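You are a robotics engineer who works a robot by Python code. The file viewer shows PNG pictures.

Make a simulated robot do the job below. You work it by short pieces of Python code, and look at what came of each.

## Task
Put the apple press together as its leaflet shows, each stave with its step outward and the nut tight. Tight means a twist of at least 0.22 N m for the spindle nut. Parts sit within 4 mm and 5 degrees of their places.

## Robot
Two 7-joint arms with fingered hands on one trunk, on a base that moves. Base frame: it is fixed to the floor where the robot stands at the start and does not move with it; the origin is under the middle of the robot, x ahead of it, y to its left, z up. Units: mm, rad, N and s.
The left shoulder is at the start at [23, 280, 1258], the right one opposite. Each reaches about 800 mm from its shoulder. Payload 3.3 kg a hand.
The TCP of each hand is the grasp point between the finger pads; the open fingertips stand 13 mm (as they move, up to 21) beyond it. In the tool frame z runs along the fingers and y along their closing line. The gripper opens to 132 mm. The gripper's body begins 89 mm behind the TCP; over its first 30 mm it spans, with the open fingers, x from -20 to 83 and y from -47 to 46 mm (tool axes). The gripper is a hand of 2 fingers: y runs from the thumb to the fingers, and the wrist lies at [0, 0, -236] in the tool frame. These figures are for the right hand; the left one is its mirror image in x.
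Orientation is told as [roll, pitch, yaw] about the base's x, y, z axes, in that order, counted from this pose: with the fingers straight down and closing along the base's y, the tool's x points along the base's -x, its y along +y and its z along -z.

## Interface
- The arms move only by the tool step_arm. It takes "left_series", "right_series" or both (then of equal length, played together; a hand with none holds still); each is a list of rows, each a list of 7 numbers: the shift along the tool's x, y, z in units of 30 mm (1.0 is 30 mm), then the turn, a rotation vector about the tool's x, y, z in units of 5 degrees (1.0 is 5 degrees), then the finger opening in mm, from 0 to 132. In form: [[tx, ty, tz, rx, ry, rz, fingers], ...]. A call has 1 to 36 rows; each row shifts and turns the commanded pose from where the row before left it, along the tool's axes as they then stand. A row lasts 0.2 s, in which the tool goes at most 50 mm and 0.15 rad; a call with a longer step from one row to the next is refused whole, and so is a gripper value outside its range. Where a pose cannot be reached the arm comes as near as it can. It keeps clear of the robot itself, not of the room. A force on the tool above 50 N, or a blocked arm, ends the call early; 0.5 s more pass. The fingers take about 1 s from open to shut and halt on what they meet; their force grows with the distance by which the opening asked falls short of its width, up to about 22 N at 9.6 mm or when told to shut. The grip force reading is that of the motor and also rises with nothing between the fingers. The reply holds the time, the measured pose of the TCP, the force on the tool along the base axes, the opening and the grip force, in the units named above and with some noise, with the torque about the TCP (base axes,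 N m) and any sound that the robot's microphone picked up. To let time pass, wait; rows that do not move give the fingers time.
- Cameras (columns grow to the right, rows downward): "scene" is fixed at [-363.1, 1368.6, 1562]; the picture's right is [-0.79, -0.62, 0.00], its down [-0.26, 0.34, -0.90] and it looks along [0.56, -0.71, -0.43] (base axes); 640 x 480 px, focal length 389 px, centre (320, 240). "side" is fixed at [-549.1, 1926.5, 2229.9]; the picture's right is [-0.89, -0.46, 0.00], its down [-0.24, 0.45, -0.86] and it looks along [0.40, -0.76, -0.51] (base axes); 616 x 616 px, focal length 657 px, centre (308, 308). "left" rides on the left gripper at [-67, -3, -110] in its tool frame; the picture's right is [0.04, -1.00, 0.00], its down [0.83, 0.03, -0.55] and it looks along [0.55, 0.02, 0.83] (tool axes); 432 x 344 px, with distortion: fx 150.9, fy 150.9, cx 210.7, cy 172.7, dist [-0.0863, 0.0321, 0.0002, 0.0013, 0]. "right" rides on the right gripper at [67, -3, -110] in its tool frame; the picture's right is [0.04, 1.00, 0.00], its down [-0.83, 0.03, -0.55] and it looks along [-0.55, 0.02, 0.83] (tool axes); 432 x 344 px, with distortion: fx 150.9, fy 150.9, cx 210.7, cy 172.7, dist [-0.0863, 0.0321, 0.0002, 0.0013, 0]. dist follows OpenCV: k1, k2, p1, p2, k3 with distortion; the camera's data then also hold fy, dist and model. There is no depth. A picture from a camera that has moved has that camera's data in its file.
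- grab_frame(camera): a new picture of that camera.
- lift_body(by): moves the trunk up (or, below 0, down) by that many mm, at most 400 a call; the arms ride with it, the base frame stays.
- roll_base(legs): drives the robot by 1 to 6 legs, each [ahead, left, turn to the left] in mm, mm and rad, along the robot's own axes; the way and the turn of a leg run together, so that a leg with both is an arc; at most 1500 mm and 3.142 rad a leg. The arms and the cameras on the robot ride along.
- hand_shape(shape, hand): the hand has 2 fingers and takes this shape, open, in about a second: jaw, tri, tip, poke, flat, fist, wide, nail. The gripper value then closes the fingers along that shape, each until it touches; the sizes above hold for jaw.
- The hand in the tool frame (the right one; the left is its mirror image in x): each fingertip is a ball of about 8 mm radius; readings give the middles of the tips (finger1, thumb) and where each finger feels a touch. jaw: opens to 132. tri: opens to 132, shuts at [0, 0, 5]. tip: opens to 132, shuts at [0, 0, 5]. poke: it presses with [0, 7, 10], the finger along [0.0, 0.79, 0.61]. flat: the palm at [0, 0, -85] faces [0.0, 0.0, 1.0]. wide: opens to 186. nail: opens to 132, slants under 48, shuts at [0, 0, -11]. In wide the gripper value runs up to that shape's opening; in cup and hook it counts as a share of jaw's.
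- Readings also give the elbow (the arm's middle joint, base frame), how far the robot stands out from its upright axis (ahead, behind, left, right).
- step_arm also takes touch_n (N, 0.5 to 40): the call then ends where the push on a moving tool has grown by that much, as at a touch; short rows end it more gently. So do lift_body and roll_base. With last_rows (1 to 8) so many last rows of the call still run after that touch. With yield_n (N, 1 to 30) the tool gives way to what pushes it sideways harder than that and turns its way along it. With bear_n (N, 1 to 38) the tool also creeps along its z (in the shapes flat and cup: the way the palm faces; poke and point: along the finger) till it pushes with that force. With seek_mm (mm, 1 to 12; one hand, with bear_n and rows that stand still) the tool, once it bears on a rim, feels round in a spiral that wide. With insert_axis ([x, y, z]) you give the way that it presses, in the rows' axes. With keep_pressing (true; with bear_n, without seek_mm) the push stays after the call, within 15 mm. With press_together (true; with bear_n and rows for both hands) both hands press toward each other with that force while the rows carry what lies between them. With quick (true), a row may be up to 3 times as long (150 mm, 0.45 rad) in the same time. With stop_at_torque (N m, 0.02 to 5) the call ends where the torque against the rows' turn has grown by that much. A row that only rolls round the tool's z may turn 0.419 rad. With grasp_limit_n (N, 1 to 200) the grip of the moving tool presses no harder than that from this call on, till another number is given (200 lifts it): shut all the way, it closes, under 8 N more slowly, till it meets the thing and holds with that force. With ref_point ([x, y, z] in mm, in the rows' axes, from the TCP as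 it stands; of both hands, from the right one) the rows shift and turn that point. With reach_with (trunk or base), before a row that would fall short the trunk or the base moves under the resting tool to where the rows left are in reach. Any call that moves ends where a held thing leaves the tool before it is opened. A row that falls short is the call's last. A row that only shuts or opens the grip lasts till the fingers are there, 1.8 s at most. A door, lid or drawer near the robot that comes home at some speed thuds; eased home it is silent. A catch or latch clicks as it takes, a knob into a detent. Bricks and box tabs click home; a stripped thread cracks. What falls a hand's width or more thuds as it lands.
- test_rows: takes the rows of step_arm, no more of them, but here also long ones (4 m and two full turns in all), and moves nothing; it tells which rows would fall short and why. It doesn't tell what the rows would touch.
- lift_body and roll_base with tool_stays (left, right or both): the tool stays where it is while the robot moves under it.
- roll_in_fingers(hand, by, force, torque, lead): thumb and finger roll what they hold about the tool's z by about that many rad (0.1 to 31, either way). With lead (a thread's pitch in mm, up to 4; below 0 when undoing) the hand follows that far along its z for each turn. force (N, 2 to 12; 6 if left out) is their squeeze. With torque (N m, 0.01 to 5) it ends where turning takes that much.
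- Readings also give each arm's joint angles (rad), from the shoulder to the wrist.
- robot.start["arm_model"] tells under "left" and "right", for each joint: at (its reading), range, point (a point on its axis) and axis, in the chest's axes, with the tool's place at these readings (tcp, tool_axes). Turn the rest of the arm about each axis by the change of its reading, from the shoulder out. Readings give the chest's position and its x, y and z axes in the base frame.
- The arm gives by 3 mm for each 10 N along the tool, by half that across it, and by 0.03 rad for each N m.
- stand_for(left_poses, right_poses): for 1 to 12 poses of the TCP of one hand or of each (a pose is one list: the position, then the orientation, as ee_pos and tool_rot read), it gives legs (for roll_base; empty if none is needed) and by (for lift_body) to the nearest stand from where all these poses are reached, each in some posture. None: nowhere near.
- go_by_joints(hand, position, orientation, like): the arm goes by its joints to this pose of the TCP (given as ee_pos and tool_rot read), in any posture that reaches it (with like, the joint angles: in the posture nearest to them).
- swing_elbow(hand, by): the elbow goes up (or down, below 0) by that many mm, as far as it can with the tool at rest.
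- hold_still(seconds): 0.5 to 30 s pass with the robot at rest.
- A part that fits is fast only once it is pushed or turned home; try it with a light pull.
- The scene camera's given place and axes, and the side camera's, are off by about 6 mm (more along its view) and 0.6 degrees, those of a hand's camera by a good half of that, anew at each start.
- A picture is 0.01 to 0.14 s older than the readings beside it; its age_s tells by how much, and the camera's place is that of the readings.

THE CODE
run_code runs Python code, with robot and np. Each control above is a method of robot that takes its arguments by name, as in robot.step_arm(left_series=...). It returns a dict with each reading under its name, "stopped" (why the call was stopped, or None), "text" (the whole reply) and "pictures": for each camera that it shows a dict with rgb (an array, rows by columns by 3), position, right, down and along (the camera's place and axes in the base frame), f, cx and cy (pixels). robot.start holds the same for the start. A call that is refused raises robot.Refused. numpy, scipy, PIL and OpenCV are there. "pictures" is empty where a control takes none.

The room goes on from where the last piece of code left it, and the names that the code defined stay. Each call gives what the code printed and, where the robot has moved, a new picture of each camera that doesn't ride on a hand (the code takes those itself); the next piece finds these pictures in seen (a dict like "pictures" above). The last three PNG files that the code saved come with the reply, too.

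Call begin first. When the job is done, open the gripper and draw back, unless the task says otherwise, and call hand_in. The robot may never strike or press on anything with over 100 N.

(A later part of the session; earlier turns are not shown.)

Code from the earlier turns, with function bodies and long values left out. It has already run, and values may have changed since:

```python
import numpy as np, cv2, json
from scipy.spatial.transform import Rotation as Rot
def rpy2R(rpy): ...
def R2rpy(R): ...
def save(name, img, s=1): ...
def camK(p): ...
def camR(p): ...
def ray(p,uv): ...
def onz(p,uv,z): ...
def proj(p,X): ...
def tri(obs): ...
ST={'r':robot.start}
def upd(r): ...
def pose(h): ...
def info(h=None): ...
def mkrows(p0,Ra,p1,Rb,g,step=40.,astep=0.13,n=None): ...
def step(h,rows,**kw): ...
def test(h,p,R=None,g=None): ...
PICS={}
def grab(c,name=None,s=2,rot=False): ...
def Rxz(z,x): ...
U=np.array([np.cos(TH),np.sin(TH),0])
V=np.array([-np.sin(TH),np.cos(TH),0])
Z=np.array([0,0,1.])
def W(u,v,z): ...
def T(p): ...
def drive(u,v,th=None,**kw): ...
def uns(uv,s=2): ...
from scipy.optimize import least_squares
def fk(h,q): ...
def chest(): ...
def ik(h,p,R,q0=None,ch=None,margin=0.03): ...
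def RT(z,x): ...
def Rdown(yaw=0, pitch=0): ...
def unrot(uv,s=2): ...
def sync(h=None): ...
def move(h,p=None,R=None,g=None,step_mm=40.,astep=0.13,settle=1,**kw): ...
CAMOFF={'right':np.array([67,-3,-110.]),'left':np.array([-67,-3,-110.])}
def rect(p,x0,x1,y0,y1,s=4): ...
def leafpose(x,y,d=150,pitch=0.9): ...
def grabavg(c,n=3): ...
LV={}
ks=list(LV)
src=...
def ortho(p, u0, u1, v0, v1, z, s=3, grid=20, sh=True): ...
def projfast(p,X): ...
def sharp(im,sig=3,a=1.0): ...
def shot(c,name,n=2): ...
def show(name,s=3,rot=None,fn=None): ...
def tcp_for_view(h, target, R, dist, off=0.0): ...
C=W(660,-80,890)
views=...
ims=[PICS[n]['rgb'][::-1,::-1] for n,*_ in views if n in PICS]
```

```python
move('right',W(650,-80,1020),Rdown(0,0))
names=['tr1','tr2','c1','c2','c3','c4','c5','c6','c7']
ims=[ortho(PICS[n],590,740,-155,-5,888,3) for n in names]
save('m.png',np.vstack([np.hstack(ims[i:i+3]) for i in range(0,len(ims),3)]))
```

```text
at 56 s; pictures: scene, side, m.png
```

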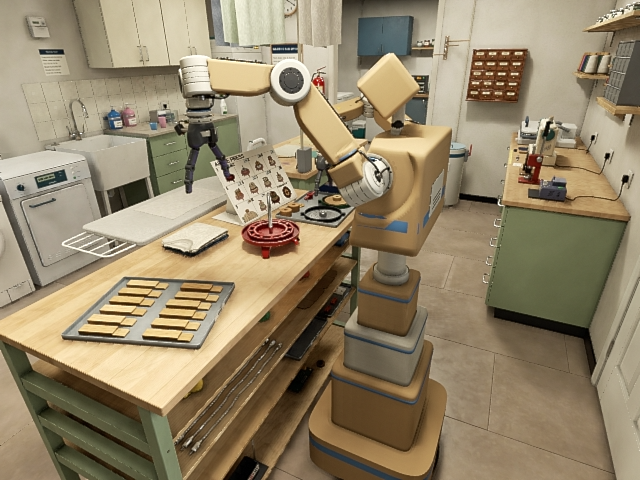

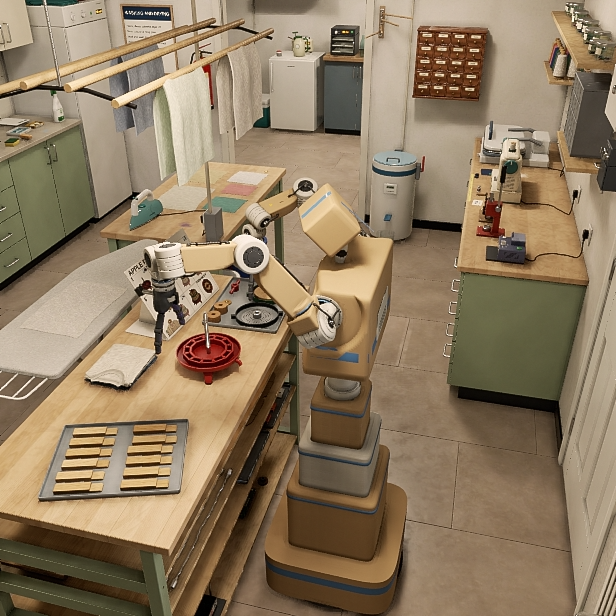

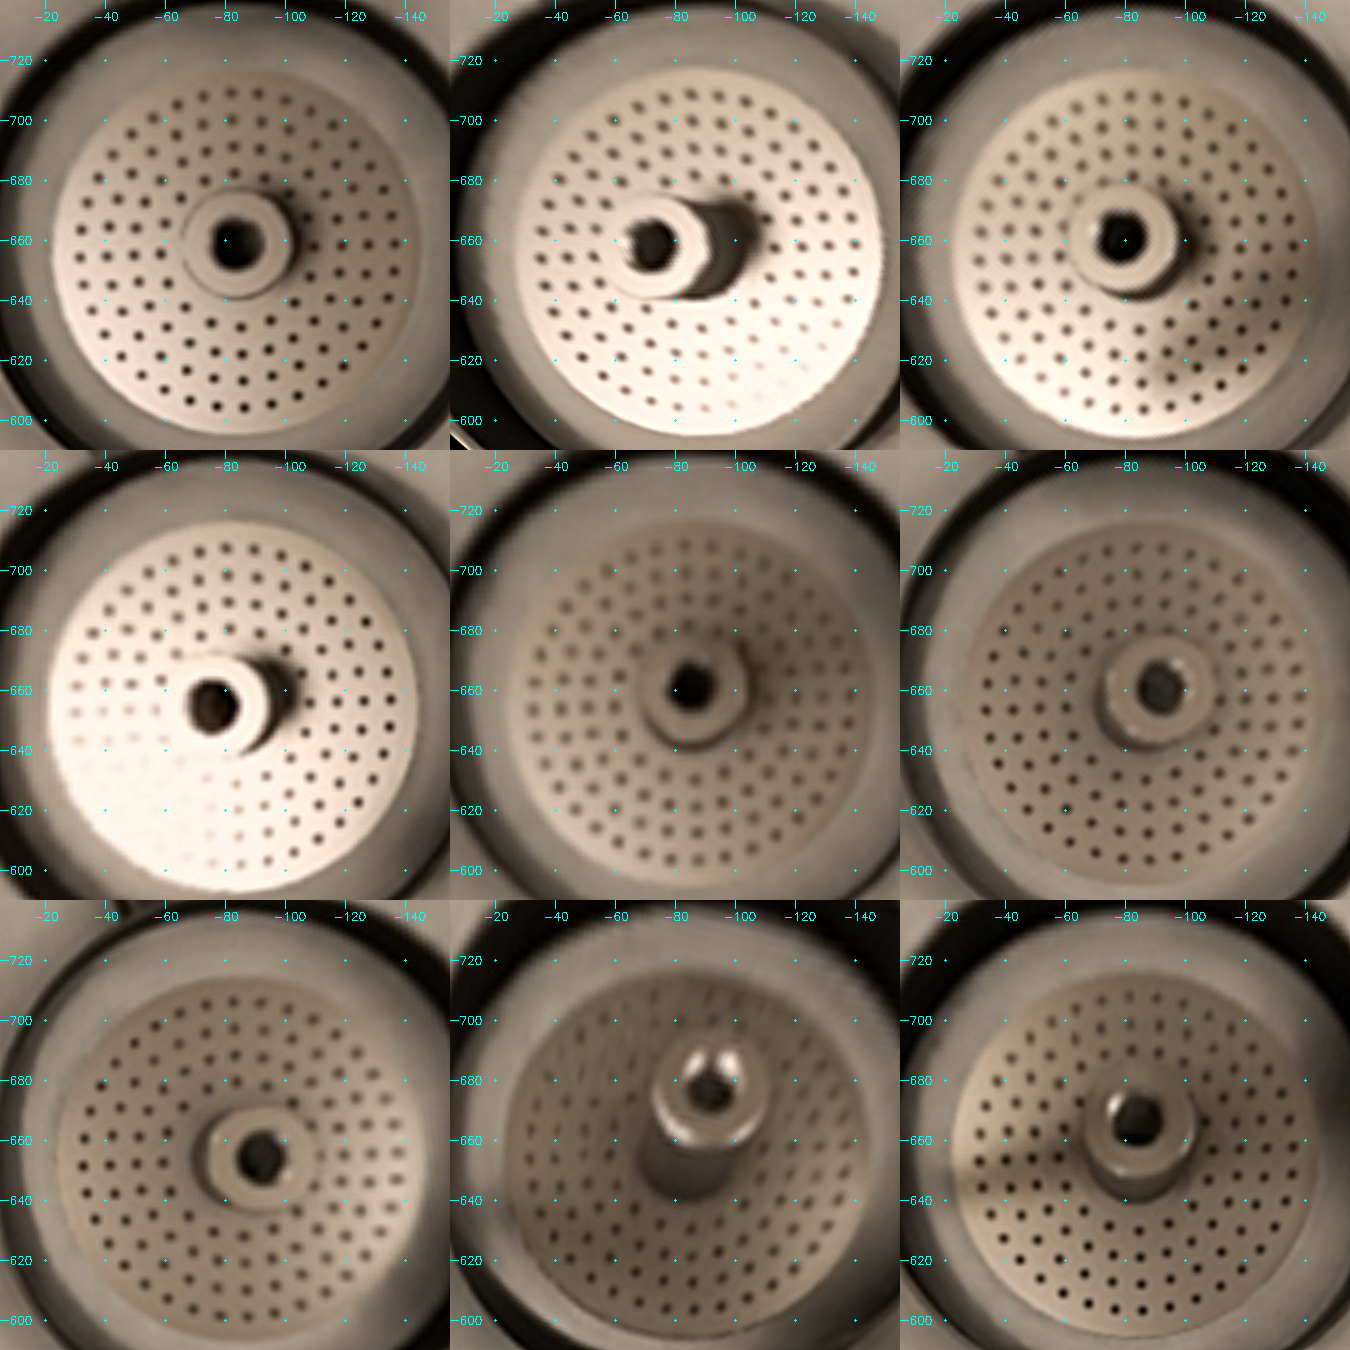

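```python
from scipy import ndimage as ndi
from scipy.spatial import cKDTree
def dots(p,z=888,c=(656,-85)):
    s=4;u0,u1,v0,v1=c[0]-70,c[0]+70,c[1]-70,c[1]+70
    im=ortho(p,u0,u1,v0,v1,z,s,grid=0,sh=False).astype(np.float32).mean(2)
    d=np.log(cv2.GaussianBlur(im,(0,0),2.6*s)+5)-np.log(cv2.GaussianBlur(im,(0,0),0.8*s)+5)
    mx=(d==ndi.maximum_filter(d,4*s))&(d>0.04)
    out=[]
    for y,x in zip(*np.nonzero(mx)):
        if min(x,y)<8 or max(x,y)>im.shape[0]-9: continue
        w=np.clip(d[y-7:y+8,x-7:x+8]-0.4*d[y,x],0,None);yy,xx=np.mgrid[-7:8,-7:8]
        u=u1-(y+(w*yy).sum()/w.sum())/s;v=v1-(x+(w*xx).sum()/w.sum())/s
        if 30<np.hypot(u-c[0],v-c[1])<57: out.append([u,v])
    return np.array(out)
D={n:dots(PICS[n]) for n in names}
ref=D['tr1'];tree=cKDTree(ref)
OBS=[]
for n in names:
    best=max(((np.exp(-tree.query(D[n]+[a,b])[0]**2/1.5).sum(),a,b) for a in np.arange(-4,4.1,.5) for b in np.arange(-4,4.1,.5)))
    dd,ii=tree.query(D[n]+best[1:]);ok=dd<1.6
    print(n,len(D[n]),ok.sum(),best)
    for q,i in zip(D[n][ok],ii[ok]): OBS.append((n,i,projfast(PICS[n],W(q[0],q[1],888))[0]))
def corr(p,c):
    q=dict(p);Rc=camR(p);R2=Rot.from_rotvec(c[:3]).as_matrix()@Rc
    q['position']=np.array(p['position'])+Rc.T@c[3:6];q['right'],q['down'],q['along']=R2;return q
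def resid(x,det=False):
    c=x[:6];z=x[6];P=np.array([W(a,b,z) for a,b in x[7:].reshape(-1,2)]);out=[]
    for n in names:
        o=[k for k in OBS if k[0]==n];q=corr(PICS[n],c)
        e=projfast(q,P[[k[1] for k in o]])-np.array([k[2] for k in o]);out.append(e.ravel())
        if det: print(n,e.mean(0),e.std(0))
    return np.concatenate(out+[c[:3]/0.007*1,c[3:]/4*1])
s=least_squares(resid,np.r_[np.zeros(6),888,ref.ravel()],loss='soft_l1',f_scale=0.5,x_scale='jac')
print(np.degrees(s.x[:3]),s.x[3:7]);resid(s.x,True)
```

```text
tr1 88 88 (np.float64(88.0), np.float64(0.0), np.float64(0.0))
tr2 85 85 (np.float64(80.6128048536288), np.float64(0.5), np.float64(3.5))
c1 88 88 (np.float64(83.12598920682275), np.float64(1.0), np.float64(-0.5))
c2 72 72 (np.float64(70.008959246396), np.float64(2.0), np.float64(-1.5))
c3 88 88 (np.float64(79.50909861129502), np.float64(1.0), np.float64(1.5))
c4 88 88 (np.float64(78.14660807644889), np.float64(1.0), np.float64(1.5))
c5 90 88 (np.float64(85.5826053856636), np.float64(3.0), np.float64(1.0))
c6 83 74 (np.float64(62.85625283951741), np.float64(0.5), np.float64(0.0))
c7 88 88 (np.float64(83.04606950593256), np.float64(1.0), np.float64(-0.5))
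[-0.05 -0.52 -0.34] [ -1.99  -0.51  -2.8  887.9 ]
tr1 [-0.3  -0.19] [0.05 0.05]
tr2 [0.   0.08] [0.25 0.12]
c1 [0.27 0.22] [0.11 0.08]
c2 [-0.17  0.09] [0.11 0.06]
c3 [ 0.28 -0.08] [0.08 0.09]
c4 [ 0.18 -0.45] [0.19 0.24]
c5 [0.3  0.27] [0.09 0.07]
c6 [-0.39 -0.06] [0.1  0.19]
c7 [-0.13  0.02] [0.08 0.11]
at 56 s; pictures: none, as the robot has not moved
```

```python
src=r'''
def corr(p,c):
    q=dict(p);Rc=camR(p);R2=Rot.from_rotvec(c[:3]).as_matrix()@Rc
    q['position']=np.array(p['position'])+Rc.T@c[3:6];q['right'],q['down'],q['along']=R2;return q
def C_(name):
    p=PICS[name];return corr(p,CAL[p['hand']]) if p.get('hand') in CAL else p
def tcp_for_view(h,target,R,dist,off=0.0):
    sx=1 if h=='right' else -1
    a=np.arctan2(0.55,0.83)-off
    al=np.array([-sx*np.sin(a),0,np.cos(a)])
    return np.array(target)-R@(CAMOFF[h]+al*dist)
def montage(ims,cols,fn='m.png'):
    ims=list(ims);H=max(i.shape[0] for i in ims);Wd=max(i.shape[1] for i in ims)
    ims=[np.pad(i,((0,H-i.shape[0]),(0,Wd-i.shape[1]),(0,0))) for i in ims]
    while len(ims)%cols: ims.append(ims[0]*0)
    save(fn,np.vstack([np.hstack(ims[i:i+cols]) for i in range(0,len(ims),cols)]))
'''
open('lib6.py','w').write(src); exec(src)
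CAL={'right':s.x[:6].copy()}
move('right',W(620,-60,1170),Rdown(0,0))
drive(240,440)
move('right',W(640,255,1150),Rdown(0,0))
move('right',W(735,255,1150),Rdown(0,-0.1),settle=4);shot('right','b1');show('b1')
move('right',W(620,255,1150),Rdown(0,0))
move('right',W(620,255,1030),Rdown(0,0.1),settle=4);shot('right','b2');show('b2')
info()
shot('left','s0');show('s0')
```

```text
SHORT [-2.58  3.1   1.2 ] 0.005
base uv [241.75 443.86] 0.208 None
SHORT [-23.11   0.72  -0.9 ] 0.031
left pos [445.6, 975.4, 1258.9] rot [-0.001, 0.002, 0.212] F [0.5, 0.2, 0.4] M [0.01, 0.02, -0.02] w 131.7 gf 0.0 q [2.627, 0.14, 2.454, 1.117, 1.384, 1.337, -0.859]
right pos [551.8, 383.3, 1031.5] rot [-0.005, -0.097, 0.211] F [-0.8, -0.2, 0.1] M [-0.01, -0.01, 0.02] w 131.8 gf 0.0 q [2.203, 0.365, -2.114, 1.984, -1.073, 0.309, 1.566]
t 65.6 base [141.3, 484.9, 0.208] chest [147.9, 489.1, 1258.4] stopped None
at 66 s; pictures: scene, side, b1.png, b2.png, s0.png
```

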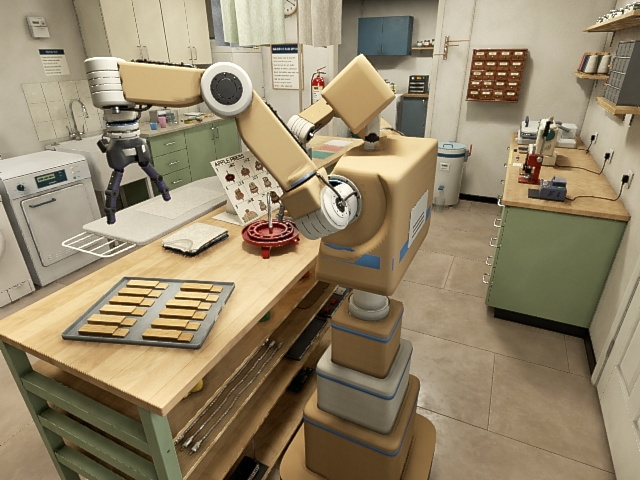

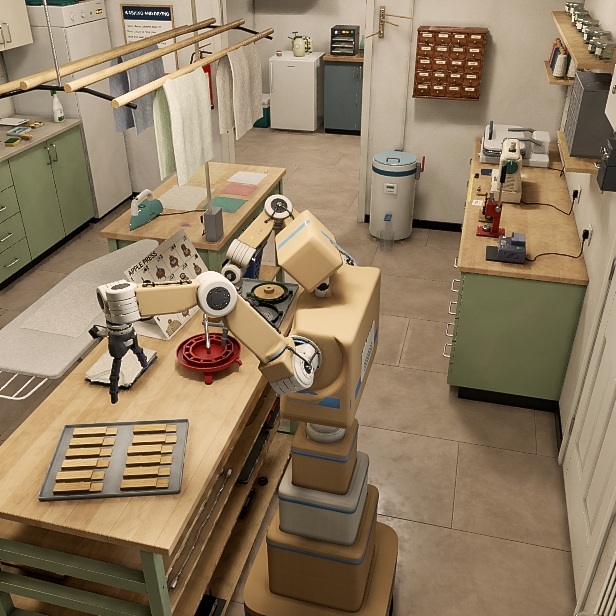

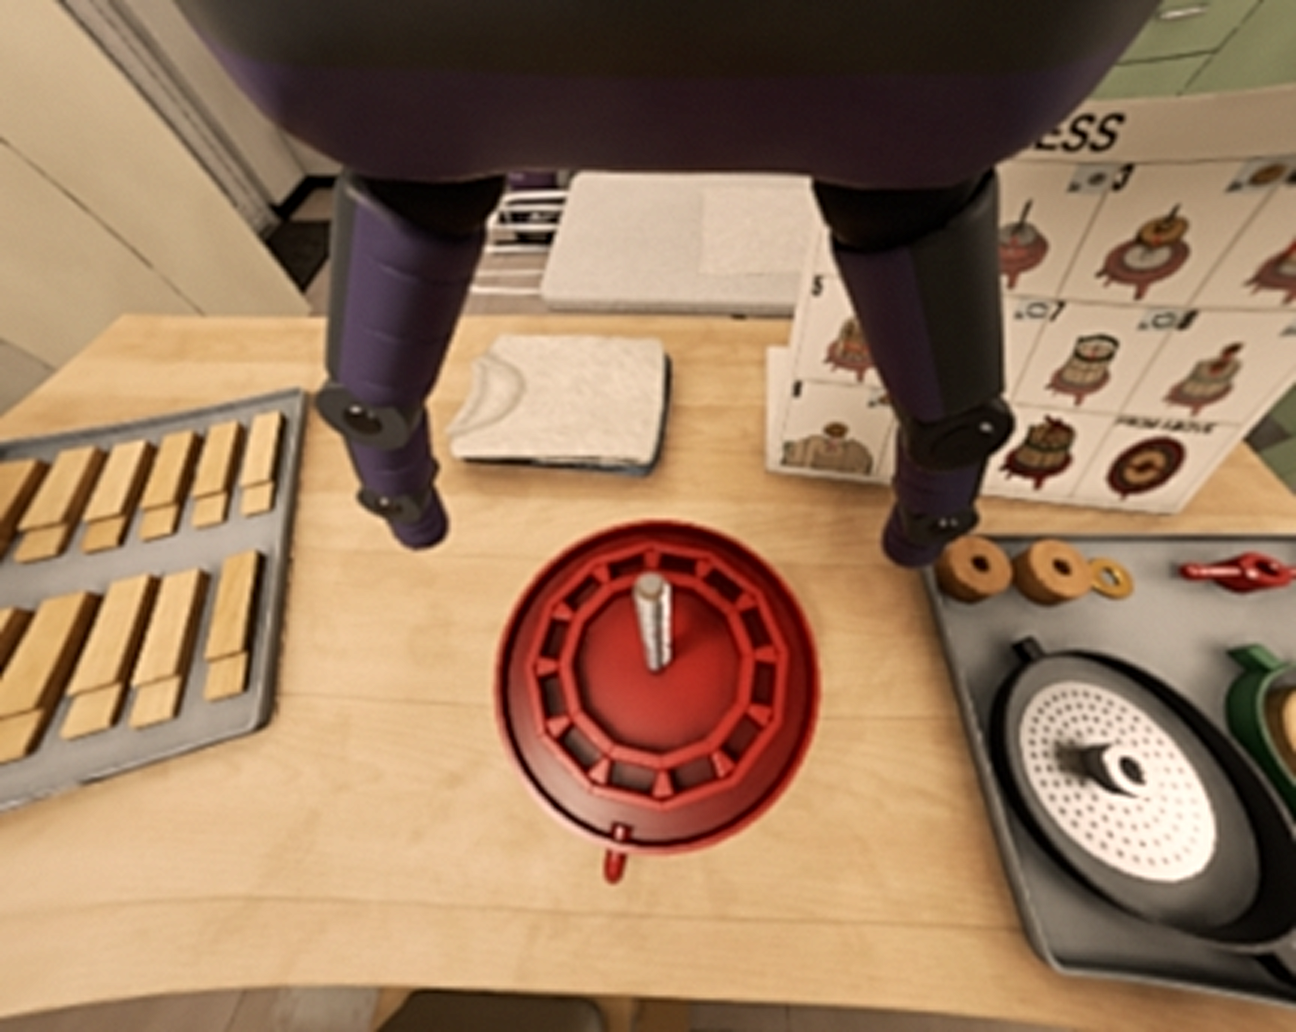

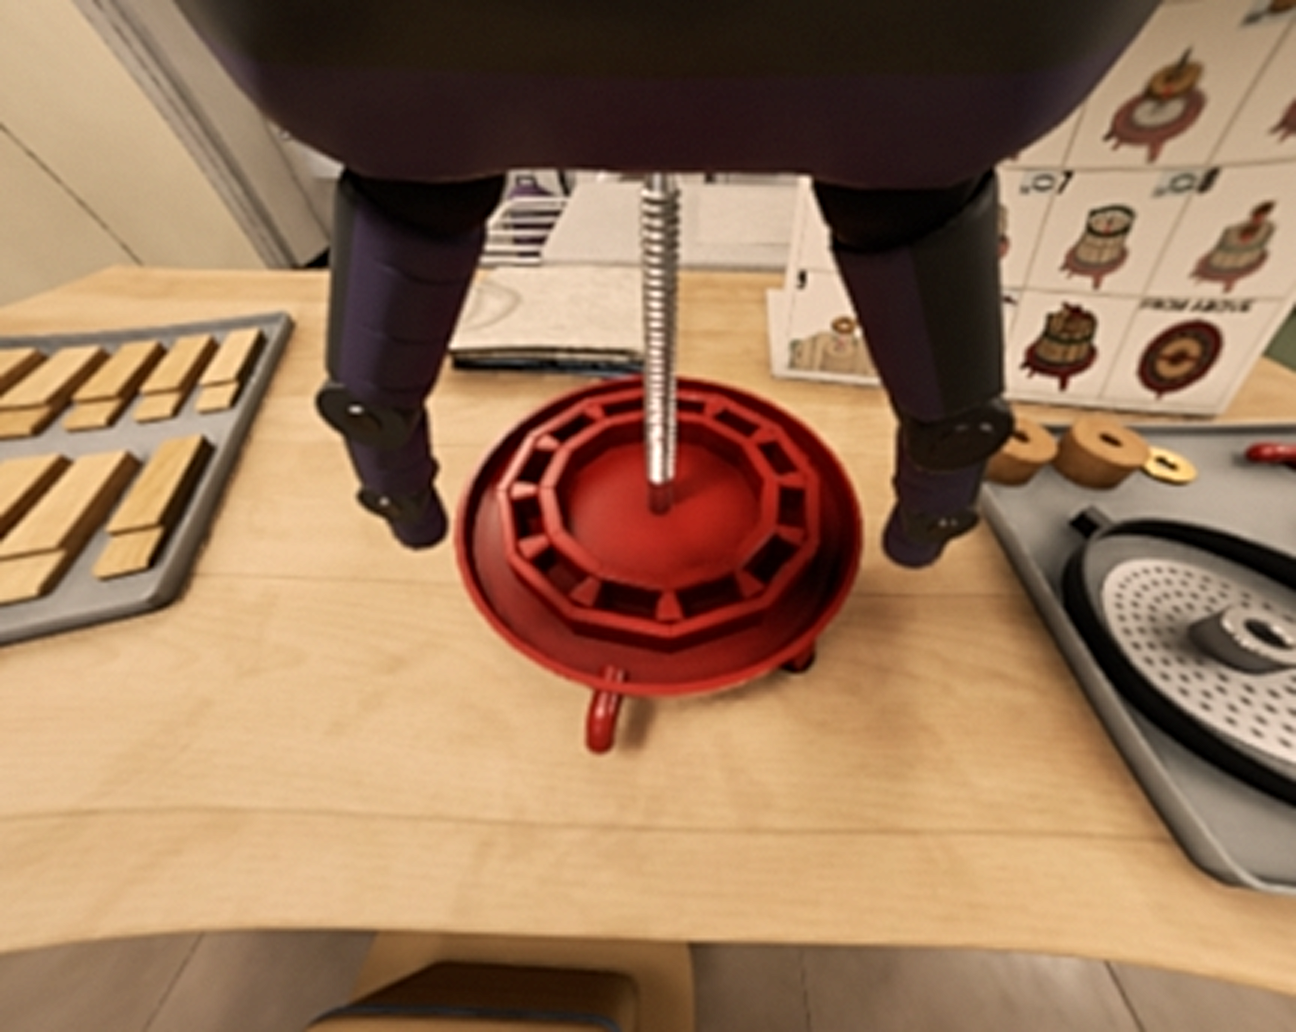

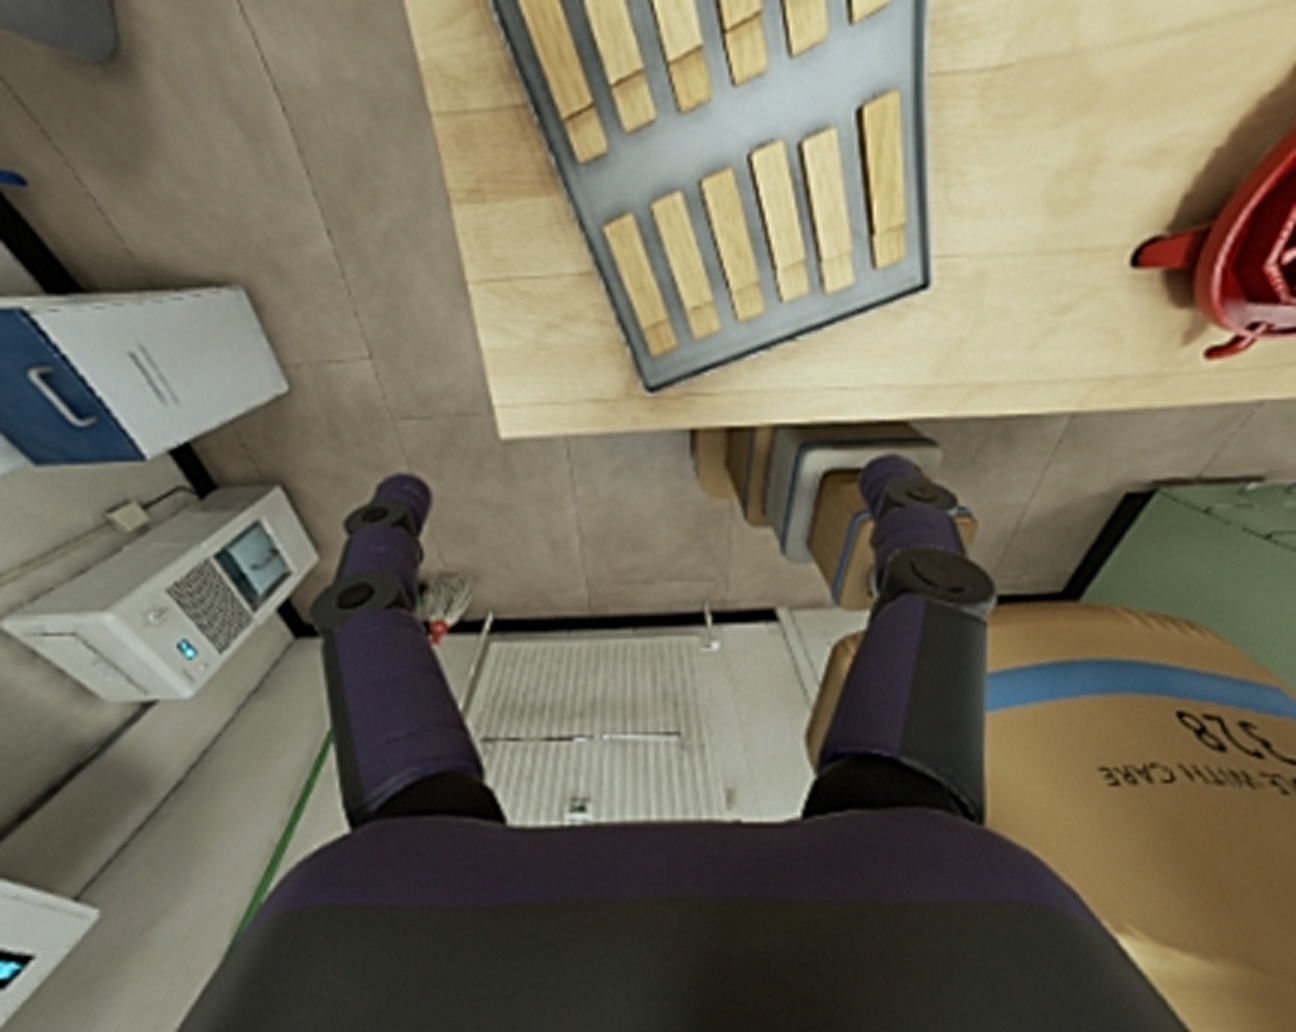

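```python
PC=np.array([706.,255.])
def around(ang,r,z,pit):
    # hand stands at angle ang (0 = robot side), facing the spindle
    R=Rdown(ang,pit);return W(PC[0]-r*np.cos(ang),PC[1]-r*np.sin(ang),z),R
seq=[('b3',0,70,995,-0.1),(None,0.4,85,1000,0),('b4',0.8,80,1000,0),(None,1.15,85,1000,0),('b5',1.5,80,1000,0),(None,1.1,90,1010,0),(None,0.6,90,1010,0),(None,0.1,90,1010,0),(None,-0.4,90,1010,0),('b6',-0.8,80,1000,0),(None,-1.15,85,1000,0),('b7',-1.5,80,1000,0),(None,-1.1,95,1020,0),(None,-0.6,100,1020,0),(None,0,120,1020,0.2),('b8',0,110,1020,0.8)]
for n,*a in seq:
    p,R=around(*a);t=test('right',p,R)
    if not t.startswith('every'): print(n,a,t[:200]);break
    r=move('right',p,R,settle=4 if n else 0)
    if r['stopped']:break
    if n: shot('right',n)
montage([cv2.resize(PICS[n]['rgb'][::-1,::-1],None,fx=1.3,fy=1.3) for n in ['b3','b4','b5','b6','b7','b8'] if n in PICS],3)
montage([ortho(C_(n),596,816,145,365,955,2.2) for n in ['b1','b2','b3','b4','b5','b6','b7','b8'] if n in PICS],3,'m2.png')
```

```text
b8 [0, 110, 1020, 0.8] right hand would fall short: row 3, 4, 5 (row 3: joint 4 at its end (1 is at the shoulder); short by 1.0 mm and 0.052 rad; the last pose is in reach with the trunk moved by 100.0 mm; with reach_with t
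at 87 s; pictures: scene, side, m.png, m2.png
```

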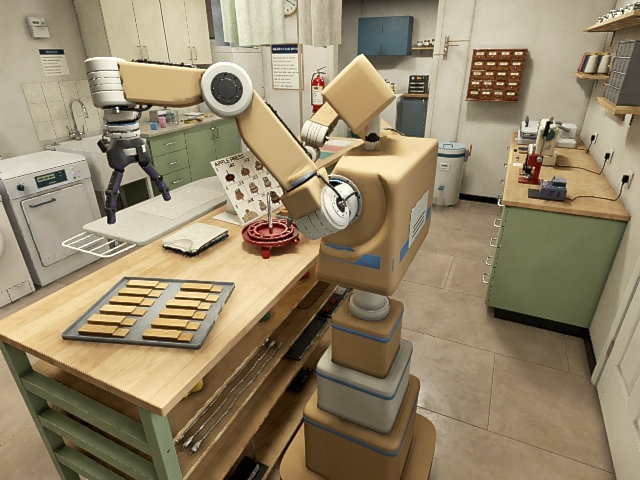

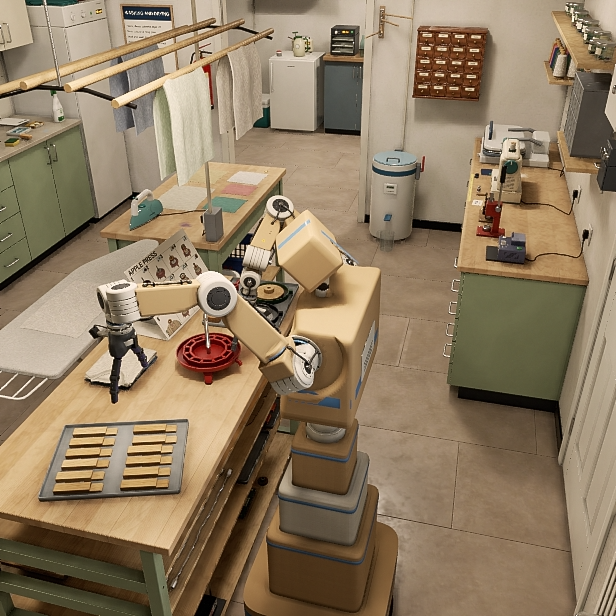

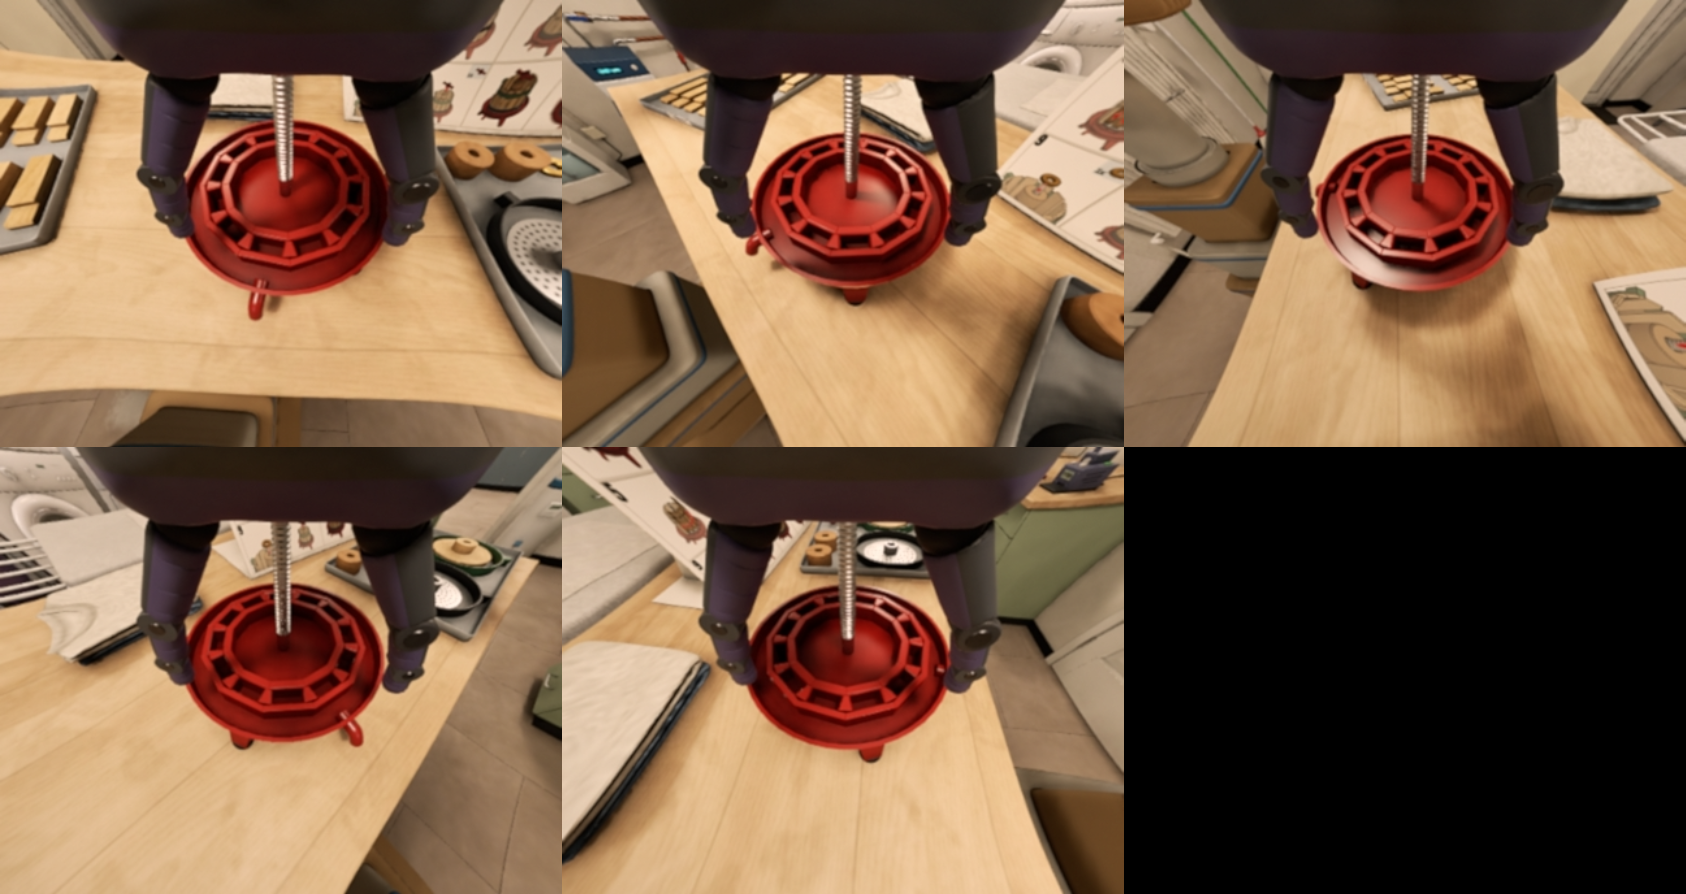

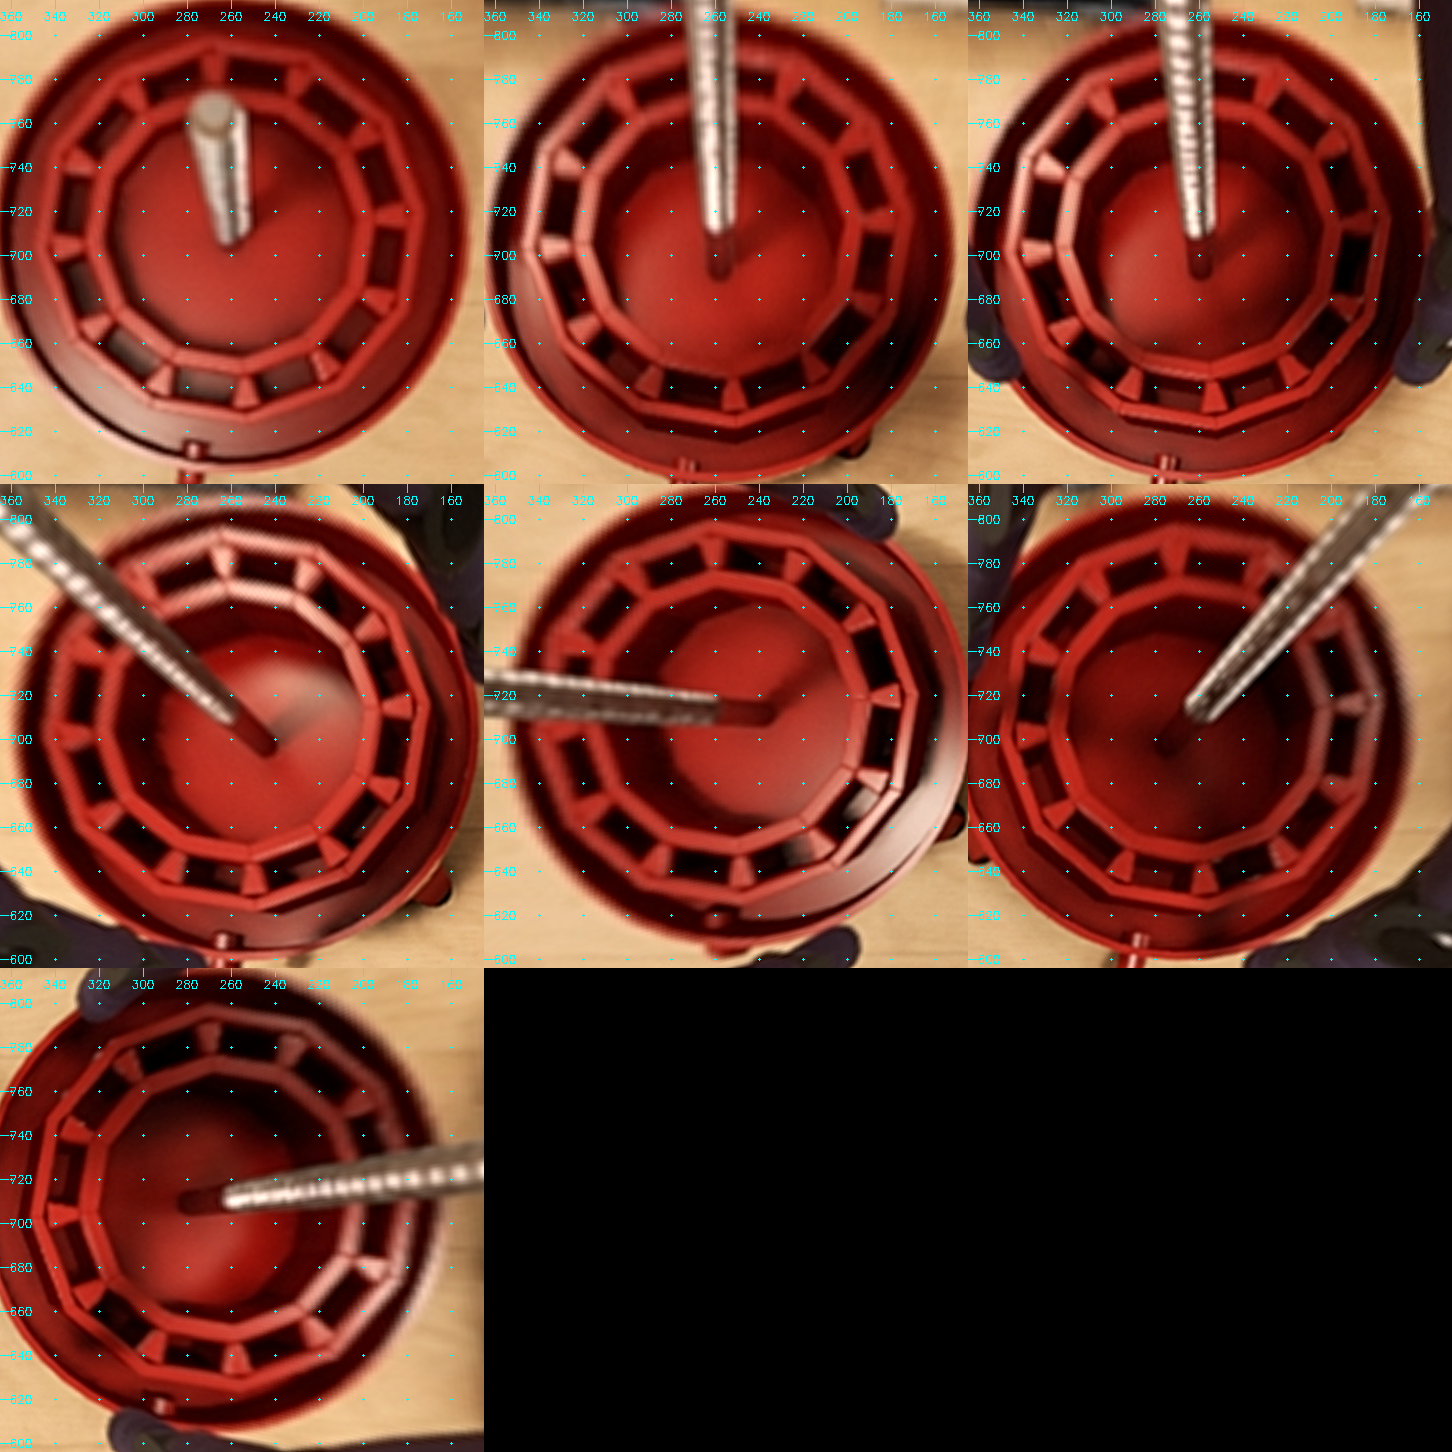

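```python
from scipy.optimize import minimize
bn=['b1','b2','b3','b4','b5','b6','b7']
def sample(p,X,ch=None):
    uv=projfast(p,X);im=p['rgb'].astype(np.float32)
    if ch is not None: return ndi.map_coordinates(im[...,ch],[uv[:,1],uv[:,0]],order=1,mode='nearest')
    return np.stack([ndi.map_coordinates(im[...,k],[uv[:,1],uv[:,0]],order=1,mode='nearest') for k in range(3)],-1)
def ringpts(c,ph,z,rt):
    a=ph+np.arange(12)*np.pi/6
    er=np.c_[np.cos(a),np.sin(a)];et=np.c_[-np.sin(a),np.cos(a)]
    uv=c+er[:,None,:]*rt[None,:,0:1]+et[:,None,:]*rt[None,:,1:2]
    uv=uv.reshape(-1,2);return uv[:,0:1]*U+uv[:,1:2]*V+Z*z
rr,tt=np.meshgrid(np.arange(52,90,1.),np.arange(-22,22.1,1.),indexing='ij');rt=np.c_[rr.ravel(),tt.ravel()]
CB={n:C_(n) for n in bn}
def stack(x,ns=bn):
    X=ringpts(x[:2],x[3],x[2],rt);o=[]
    for n in ns:
        s_=np.log(sample(CB[n],X,0)+15).reshape(12,-1);s_=s_-s_.mean(1,keepdims=True);s_/=s_.std(1,keepdims=True);o.append(s_)
    return np.concatenate(o)
def cost(x,ns=bn):
    m=stack(np.r_[x[:3],x[3]/70],ns).mean(0).reshape(rr.shape);m=(m+m[:,::-1])/2;return -(m**2).mean()
o=minimize(cost,[712,260,950,np.radians(-10)*70],method='Powell',options={'xtol':0.02});print(o.x,np.degrees(o.x[3]/70),o.fun)
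RING=np.r_[o.x[:3],o.x[3]/70]
m=stack(RING).mean(0).reshape(rr.shape)
print('radial',[(int(a),round(b,1)) for a,b in zip(rr[:,0],m[:,17:28].mean(1).tolist())])
print('tang',[(int(a),round(b,1)) for a,b in zip(tt[0],m[15:23].mean(0).tolist())])
save('m.png',np.clip(128+70*m[::-1],0,255).astype(np.uint8),12)
for n in bn:
    o2=minimize(lambda y:cost(np.r_[y,o.x[2:]],[n]),o.x[:2],method='Powell');print(n,o2.x)
top=tri([(C_('b1'),unrot((650,587),3)),(C_('c3'),unrot((862-864+0.0,118),1))]) if False else None
print(T(onz(C_('b1'),unrot((650,587),3),1098)))
```

```text
[712.44 260.53 950.2  -11.94] -9.775721681054996 -0.7724518
radial [(52, -0.6), (53, -0.6), (54, -0.5), (55, -0.4), (56, -0.1), (57, 0.2), (58, 0.5), (59, 0.7), (60, 0.8), (61, 0.8), (62, 0.8), (63, 0.7), (64, 0.6), (65, 0.3), (66, -0.2), (67, -0.7), (68, -1.2), (69, -1.6), (70, -1.8), (71, -2.0), (72, -2.0), (73, -2.0), (74, -2.0), (75, -1.9), (76, -1.8), (77, -1.6), (78, -1.3), (79, -1.0), (80, -0.5), (81, 0.0), (82, 0.4), (83, 0.6), (84, 0.8), (85, 0.8), (86, 0.7), (87, 0.5), (88, 0.3), (89, -0.0)]
tang [(-22, 0.5), (-21, 0.7), (-20, 0.8), (-19, 0.9), (-18, 0.8), (-17, 0.7), (-16, 0.5), (-15, 0.2), (-14, -0.3), (-13, -0.7), (-12, -1.1), (-11, -1.4), (-10, -1.6), (-9, -1.6), (-8, -1.7), (-7, -1.7), (-6, -1.7), (-5, -1.7), (-4, -1.7), (-3, -1.7), (-2, -1.7), (-1, -1.7), (0, -1.7), (1, -1.7), (2, -1.6), (3, -1.6), (4, -1.6), (5, -1.6), (6, -1.6), (7, -1.6), (8, -1.6), (9, -1.6), (10, -1.5), (11, -1.4), (12, -1.1), (13, -0.7), (14, -0.3), (15, 0.2), (16, 0.5), (17, 0.7), (18, 0.8), (19, 0.9), (20, 0.8), (21, 0.7), (22, 0.5)]
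b1 [711.81 261.49]
b2 [714.28 259.26]
b3 [712.26 261.2 ]
b4 [711.65 260.67]
b5 [712.61 259.59]
b6 [712.8 261.4]
b7 [712.02 259.58]
[ 710.88  259.9  1098.  ]
at 87 s; pictures: m.png
```

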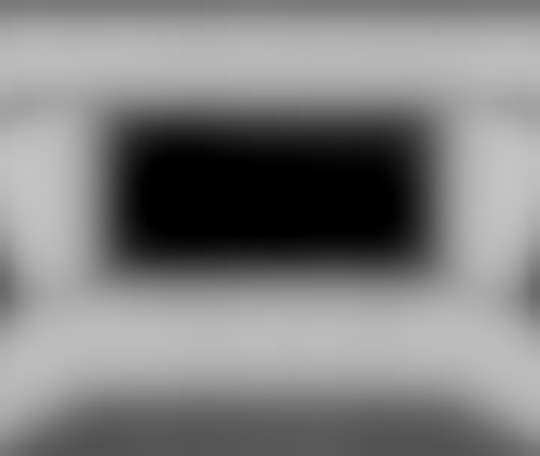

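```python
src=r'''
from scipy import ndimage as ndi
from scipy.optimize import minimize
def samp(p,X,im=None):
    uv=projfast(p,X)
    if im is None: im=p['rgb'].astype(np.float32)
    return np.stack([ndi.map_coordinates(im[...,k],[uv[:,1],uv[:,0]],order=1,mode='nearest') for k in range(3)],-1)
def circ(c,r,z,n=72,a0=0,a1=2*np.pi):
    a=np.linspace(a0,a1,n,endpoint=False)
    return np.outer(c[0]+r*np.cos(a),U)+np.outer(c[1]+r*np.sin(a),V)+Z*z
def fitcirc(ps,c,r,z,fixz=False,d=0.8,fixr=False):
    ims=[np.sqrt(p['rgb'].astype(np.float32)) for p in ps]
    def cost(x):
        zz=z if fixz else x[3];rr=r if fixr else x[2];t=0
        for p,im in zip(ps,ims):
            g=np.linalg.norm(samp(p,circ(x[:2],rr+d,zz),im)-samp(p,circ(x[:2],rr-d,zz),im),axis=1)
            t-=np.sqrt(g+0.05).mean()
        return t/len(ps)
    x0=np.array([c[0],c[1],r,z],float);best=None
    for k in range(4):
        xs=x0+(np.random.randn(4)*[1,1,.7,2] if k else 0)
        o=minimize(cost,xs,method='Nelder-Mead',options={'xatol':0.03,'fatol':1e-5,'initial_simplex':np.vstack([xs,xs+np.diag([1,1,1,2.])])})
        if best is None or o.fun<best.fun: best=o
    x=best.x
    if fixz: x[3]=z
    if fixr: x[2]=r
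    return x
def overlay(p,curves,s=4,box=None,rot=None,pad=25):
    uvs=[projfast(p,X) for X in curves]
    if box is None:
        a=np.vstack(uvs);box=[max(0,int(a[:,0].min()-pad)),max(0,int(a[:,1].min()-pad)),min(p['rgb'].shape[1],int(a[:,0].max()+pad)),min(p['rgb'].shape[0],int(a[:,1].max()+pad))]
    im=p['rgb'][box[1]:box[3],box[0]:box[2]]
    im=sharp(cv2.resize(np.ascontiguousarray(im),None,fx=s,fy=s,interpolation=cv2.INTER_CUBIC),s,0.7)
    cols=[(0,255,255),(0,255,0),(255,0,255),(60,120,255),(255,255,0)]
    for i,uv in enumerate(uvs):
        for q in (uv-box[:2]+0.5)*s-0.5:
            if np.all(np.abs(q)<1e4): cv2.circle(im,(int(round(q[0])),int(round(q[1]))),1,cols[i%5],-1)
    if rot is None: rot=p.get('hand')=='right'
    return im[::-1,::-1] if rot else im
'''
open('lib7.py','w').write(src); exec(src)
def P_(*ns): return [C_(n) for n in ns]
F={}
F['str_rim']=fitcirc(P_('tr1','tr2','c1','c2','c4','c5','c7'),(656,-85),61,888)
F['str_hub']=fitcirc(P_('tr1','tr2','c1','c2','c4','c5','c6','c7'),(656,-85),16,907)
F['str_hole']=fitcirc(P_('tr1','tr2','c1','c2','c4','c5','c6','c7'),(656,-85),8,907)
for n,obs in {'plate hub':[('tr1',(1072,719)),('tr2',(675,723))],'b1':[('tr1',(548,450)),('tr2',(288,449)),('tr3',(408,583))],'b2':[('tr1',(670,454)),('tr3',(566,590))],'wash':[('tr1',(773,481)),('tr2',(516,479)),('tr3',(714,618))],'nut':[('tr2',(687,457)),('tr3',(957,592))],'nutL':[('tr1',(878,467)),('tr2',(609,466)),('tr3',(848,604))],'nutR':[('tr1',(1022,467)),('tr2',(764,466)),('tr3',(1043,602))]}.items():
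    X,e=tri([(C_(a),unrot(b,3)) for a,b in obs]);F[n]=T(X);print(n,T(X),np.round(e,1))
F['pl_hub']=fitcirc(P_('tr1','tr2','c1','c5','c7'),F['plate hub'],22,F['plate hub'][2])
F['pl_hole']=fitcirc(P_('tr1','tr2','c1','c5','c7'),F['plate hub'],8,F['plate hub'][2])
F['pl_rim']=fitcirc(P_('tr1','tr2','c5','c7'),F['plate hub'],61,900)
F['blk1']=fitcirc(P_('tr1','tr3','c1','c5','c7'),F['b1'],24,F['b1'][2])
F['blk2']=fitcirc(P_('tr1','tr3','c2','c4','c7'),F['b2'],24,F['b2'][2])
F['blk2h']=fitcirc(P_('tr1','tr3','c2','c4','c7'),F['b2'],8,F['b2'][2])
F['washer']=fitcirc(P_('tr1','tr2','tr3','c2','c4','c7'),F['wash'],18,F['wash'][2])
F['washerh']=fitcirc(P_('tr1','tr2','tr3','c2','c4','c7'),F['wash'],8,F['wash'][2])
F['nut_top']=fitcirc(P_('tr2','tr3','c1','c4'),F['nut'],13,F['nut'][2])
for k,v in F.items(): print(k,v)
cs=[circ(v[:2],v[2],v[3],40) for k,v in F.items() if len(v)==4]
montage([overlay(C_(n),cs,3,box=[0,0,432,260]) for n in ['tr1','tr2']],1)
```

```text
plate hub [ 663.94 -265.72  917.57] [0.3 0.3]
b1 [806.54 -15.05 919.63] [0.5 0.8 1. ]
b2 [805.83 -87.71 919.22] [0.2 0.2]
wash [ 811.12 -155.2   888.54] [0.9 0.7 1.3]
nut [ 814.46 -267.78  912.17] [0.3 0.3]
nutL [ 813.04 -218.73  902.9 ] [0.8 0.6 1.2]
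nutR [ 816.29 -315.85  903.43] [1.4 0.8 1.6]
str_rim [654.18 -83.84  62.07 887.73]
str_hub [653.94 -84.11  16.71 905.7 ]
str_hole [654.51 -84.06   7.24 906.04]
plate hub [ 663.94 -265.72  917.57]
b1 [806.54 -15.05 919.63]
b2 [805.83 -87.71 919.22]
wash [ 811.12 -155.2   888.54]
nut [ 814.46 -267.78  912.17]
nutL [ 813.04 -218.73  902.9 ]
nutR [ 816.29 -315.85  903.43]
pl_hub [ 663.97 -265.59   21.67  918.28]
pl_hole [ 663.89 -264.92    7.26  919.03]
pl_rim [ 664.28 -265.09   62.31  900.78]
blk1 [807.83 -13.39  27.68 916.52]
blk2 [805.81 -87.67  26.77 917.36]
blk2h [805.53 -87.96   6.59 917.97]
washer [ 810.03 -155.37   20.79  887.52]
washerh [ 809.96 -155.08    7.46  889.65]
nut_top [ 813.86 -266.79    6.48  911.64]
at 87 s; pictures: m.png
```

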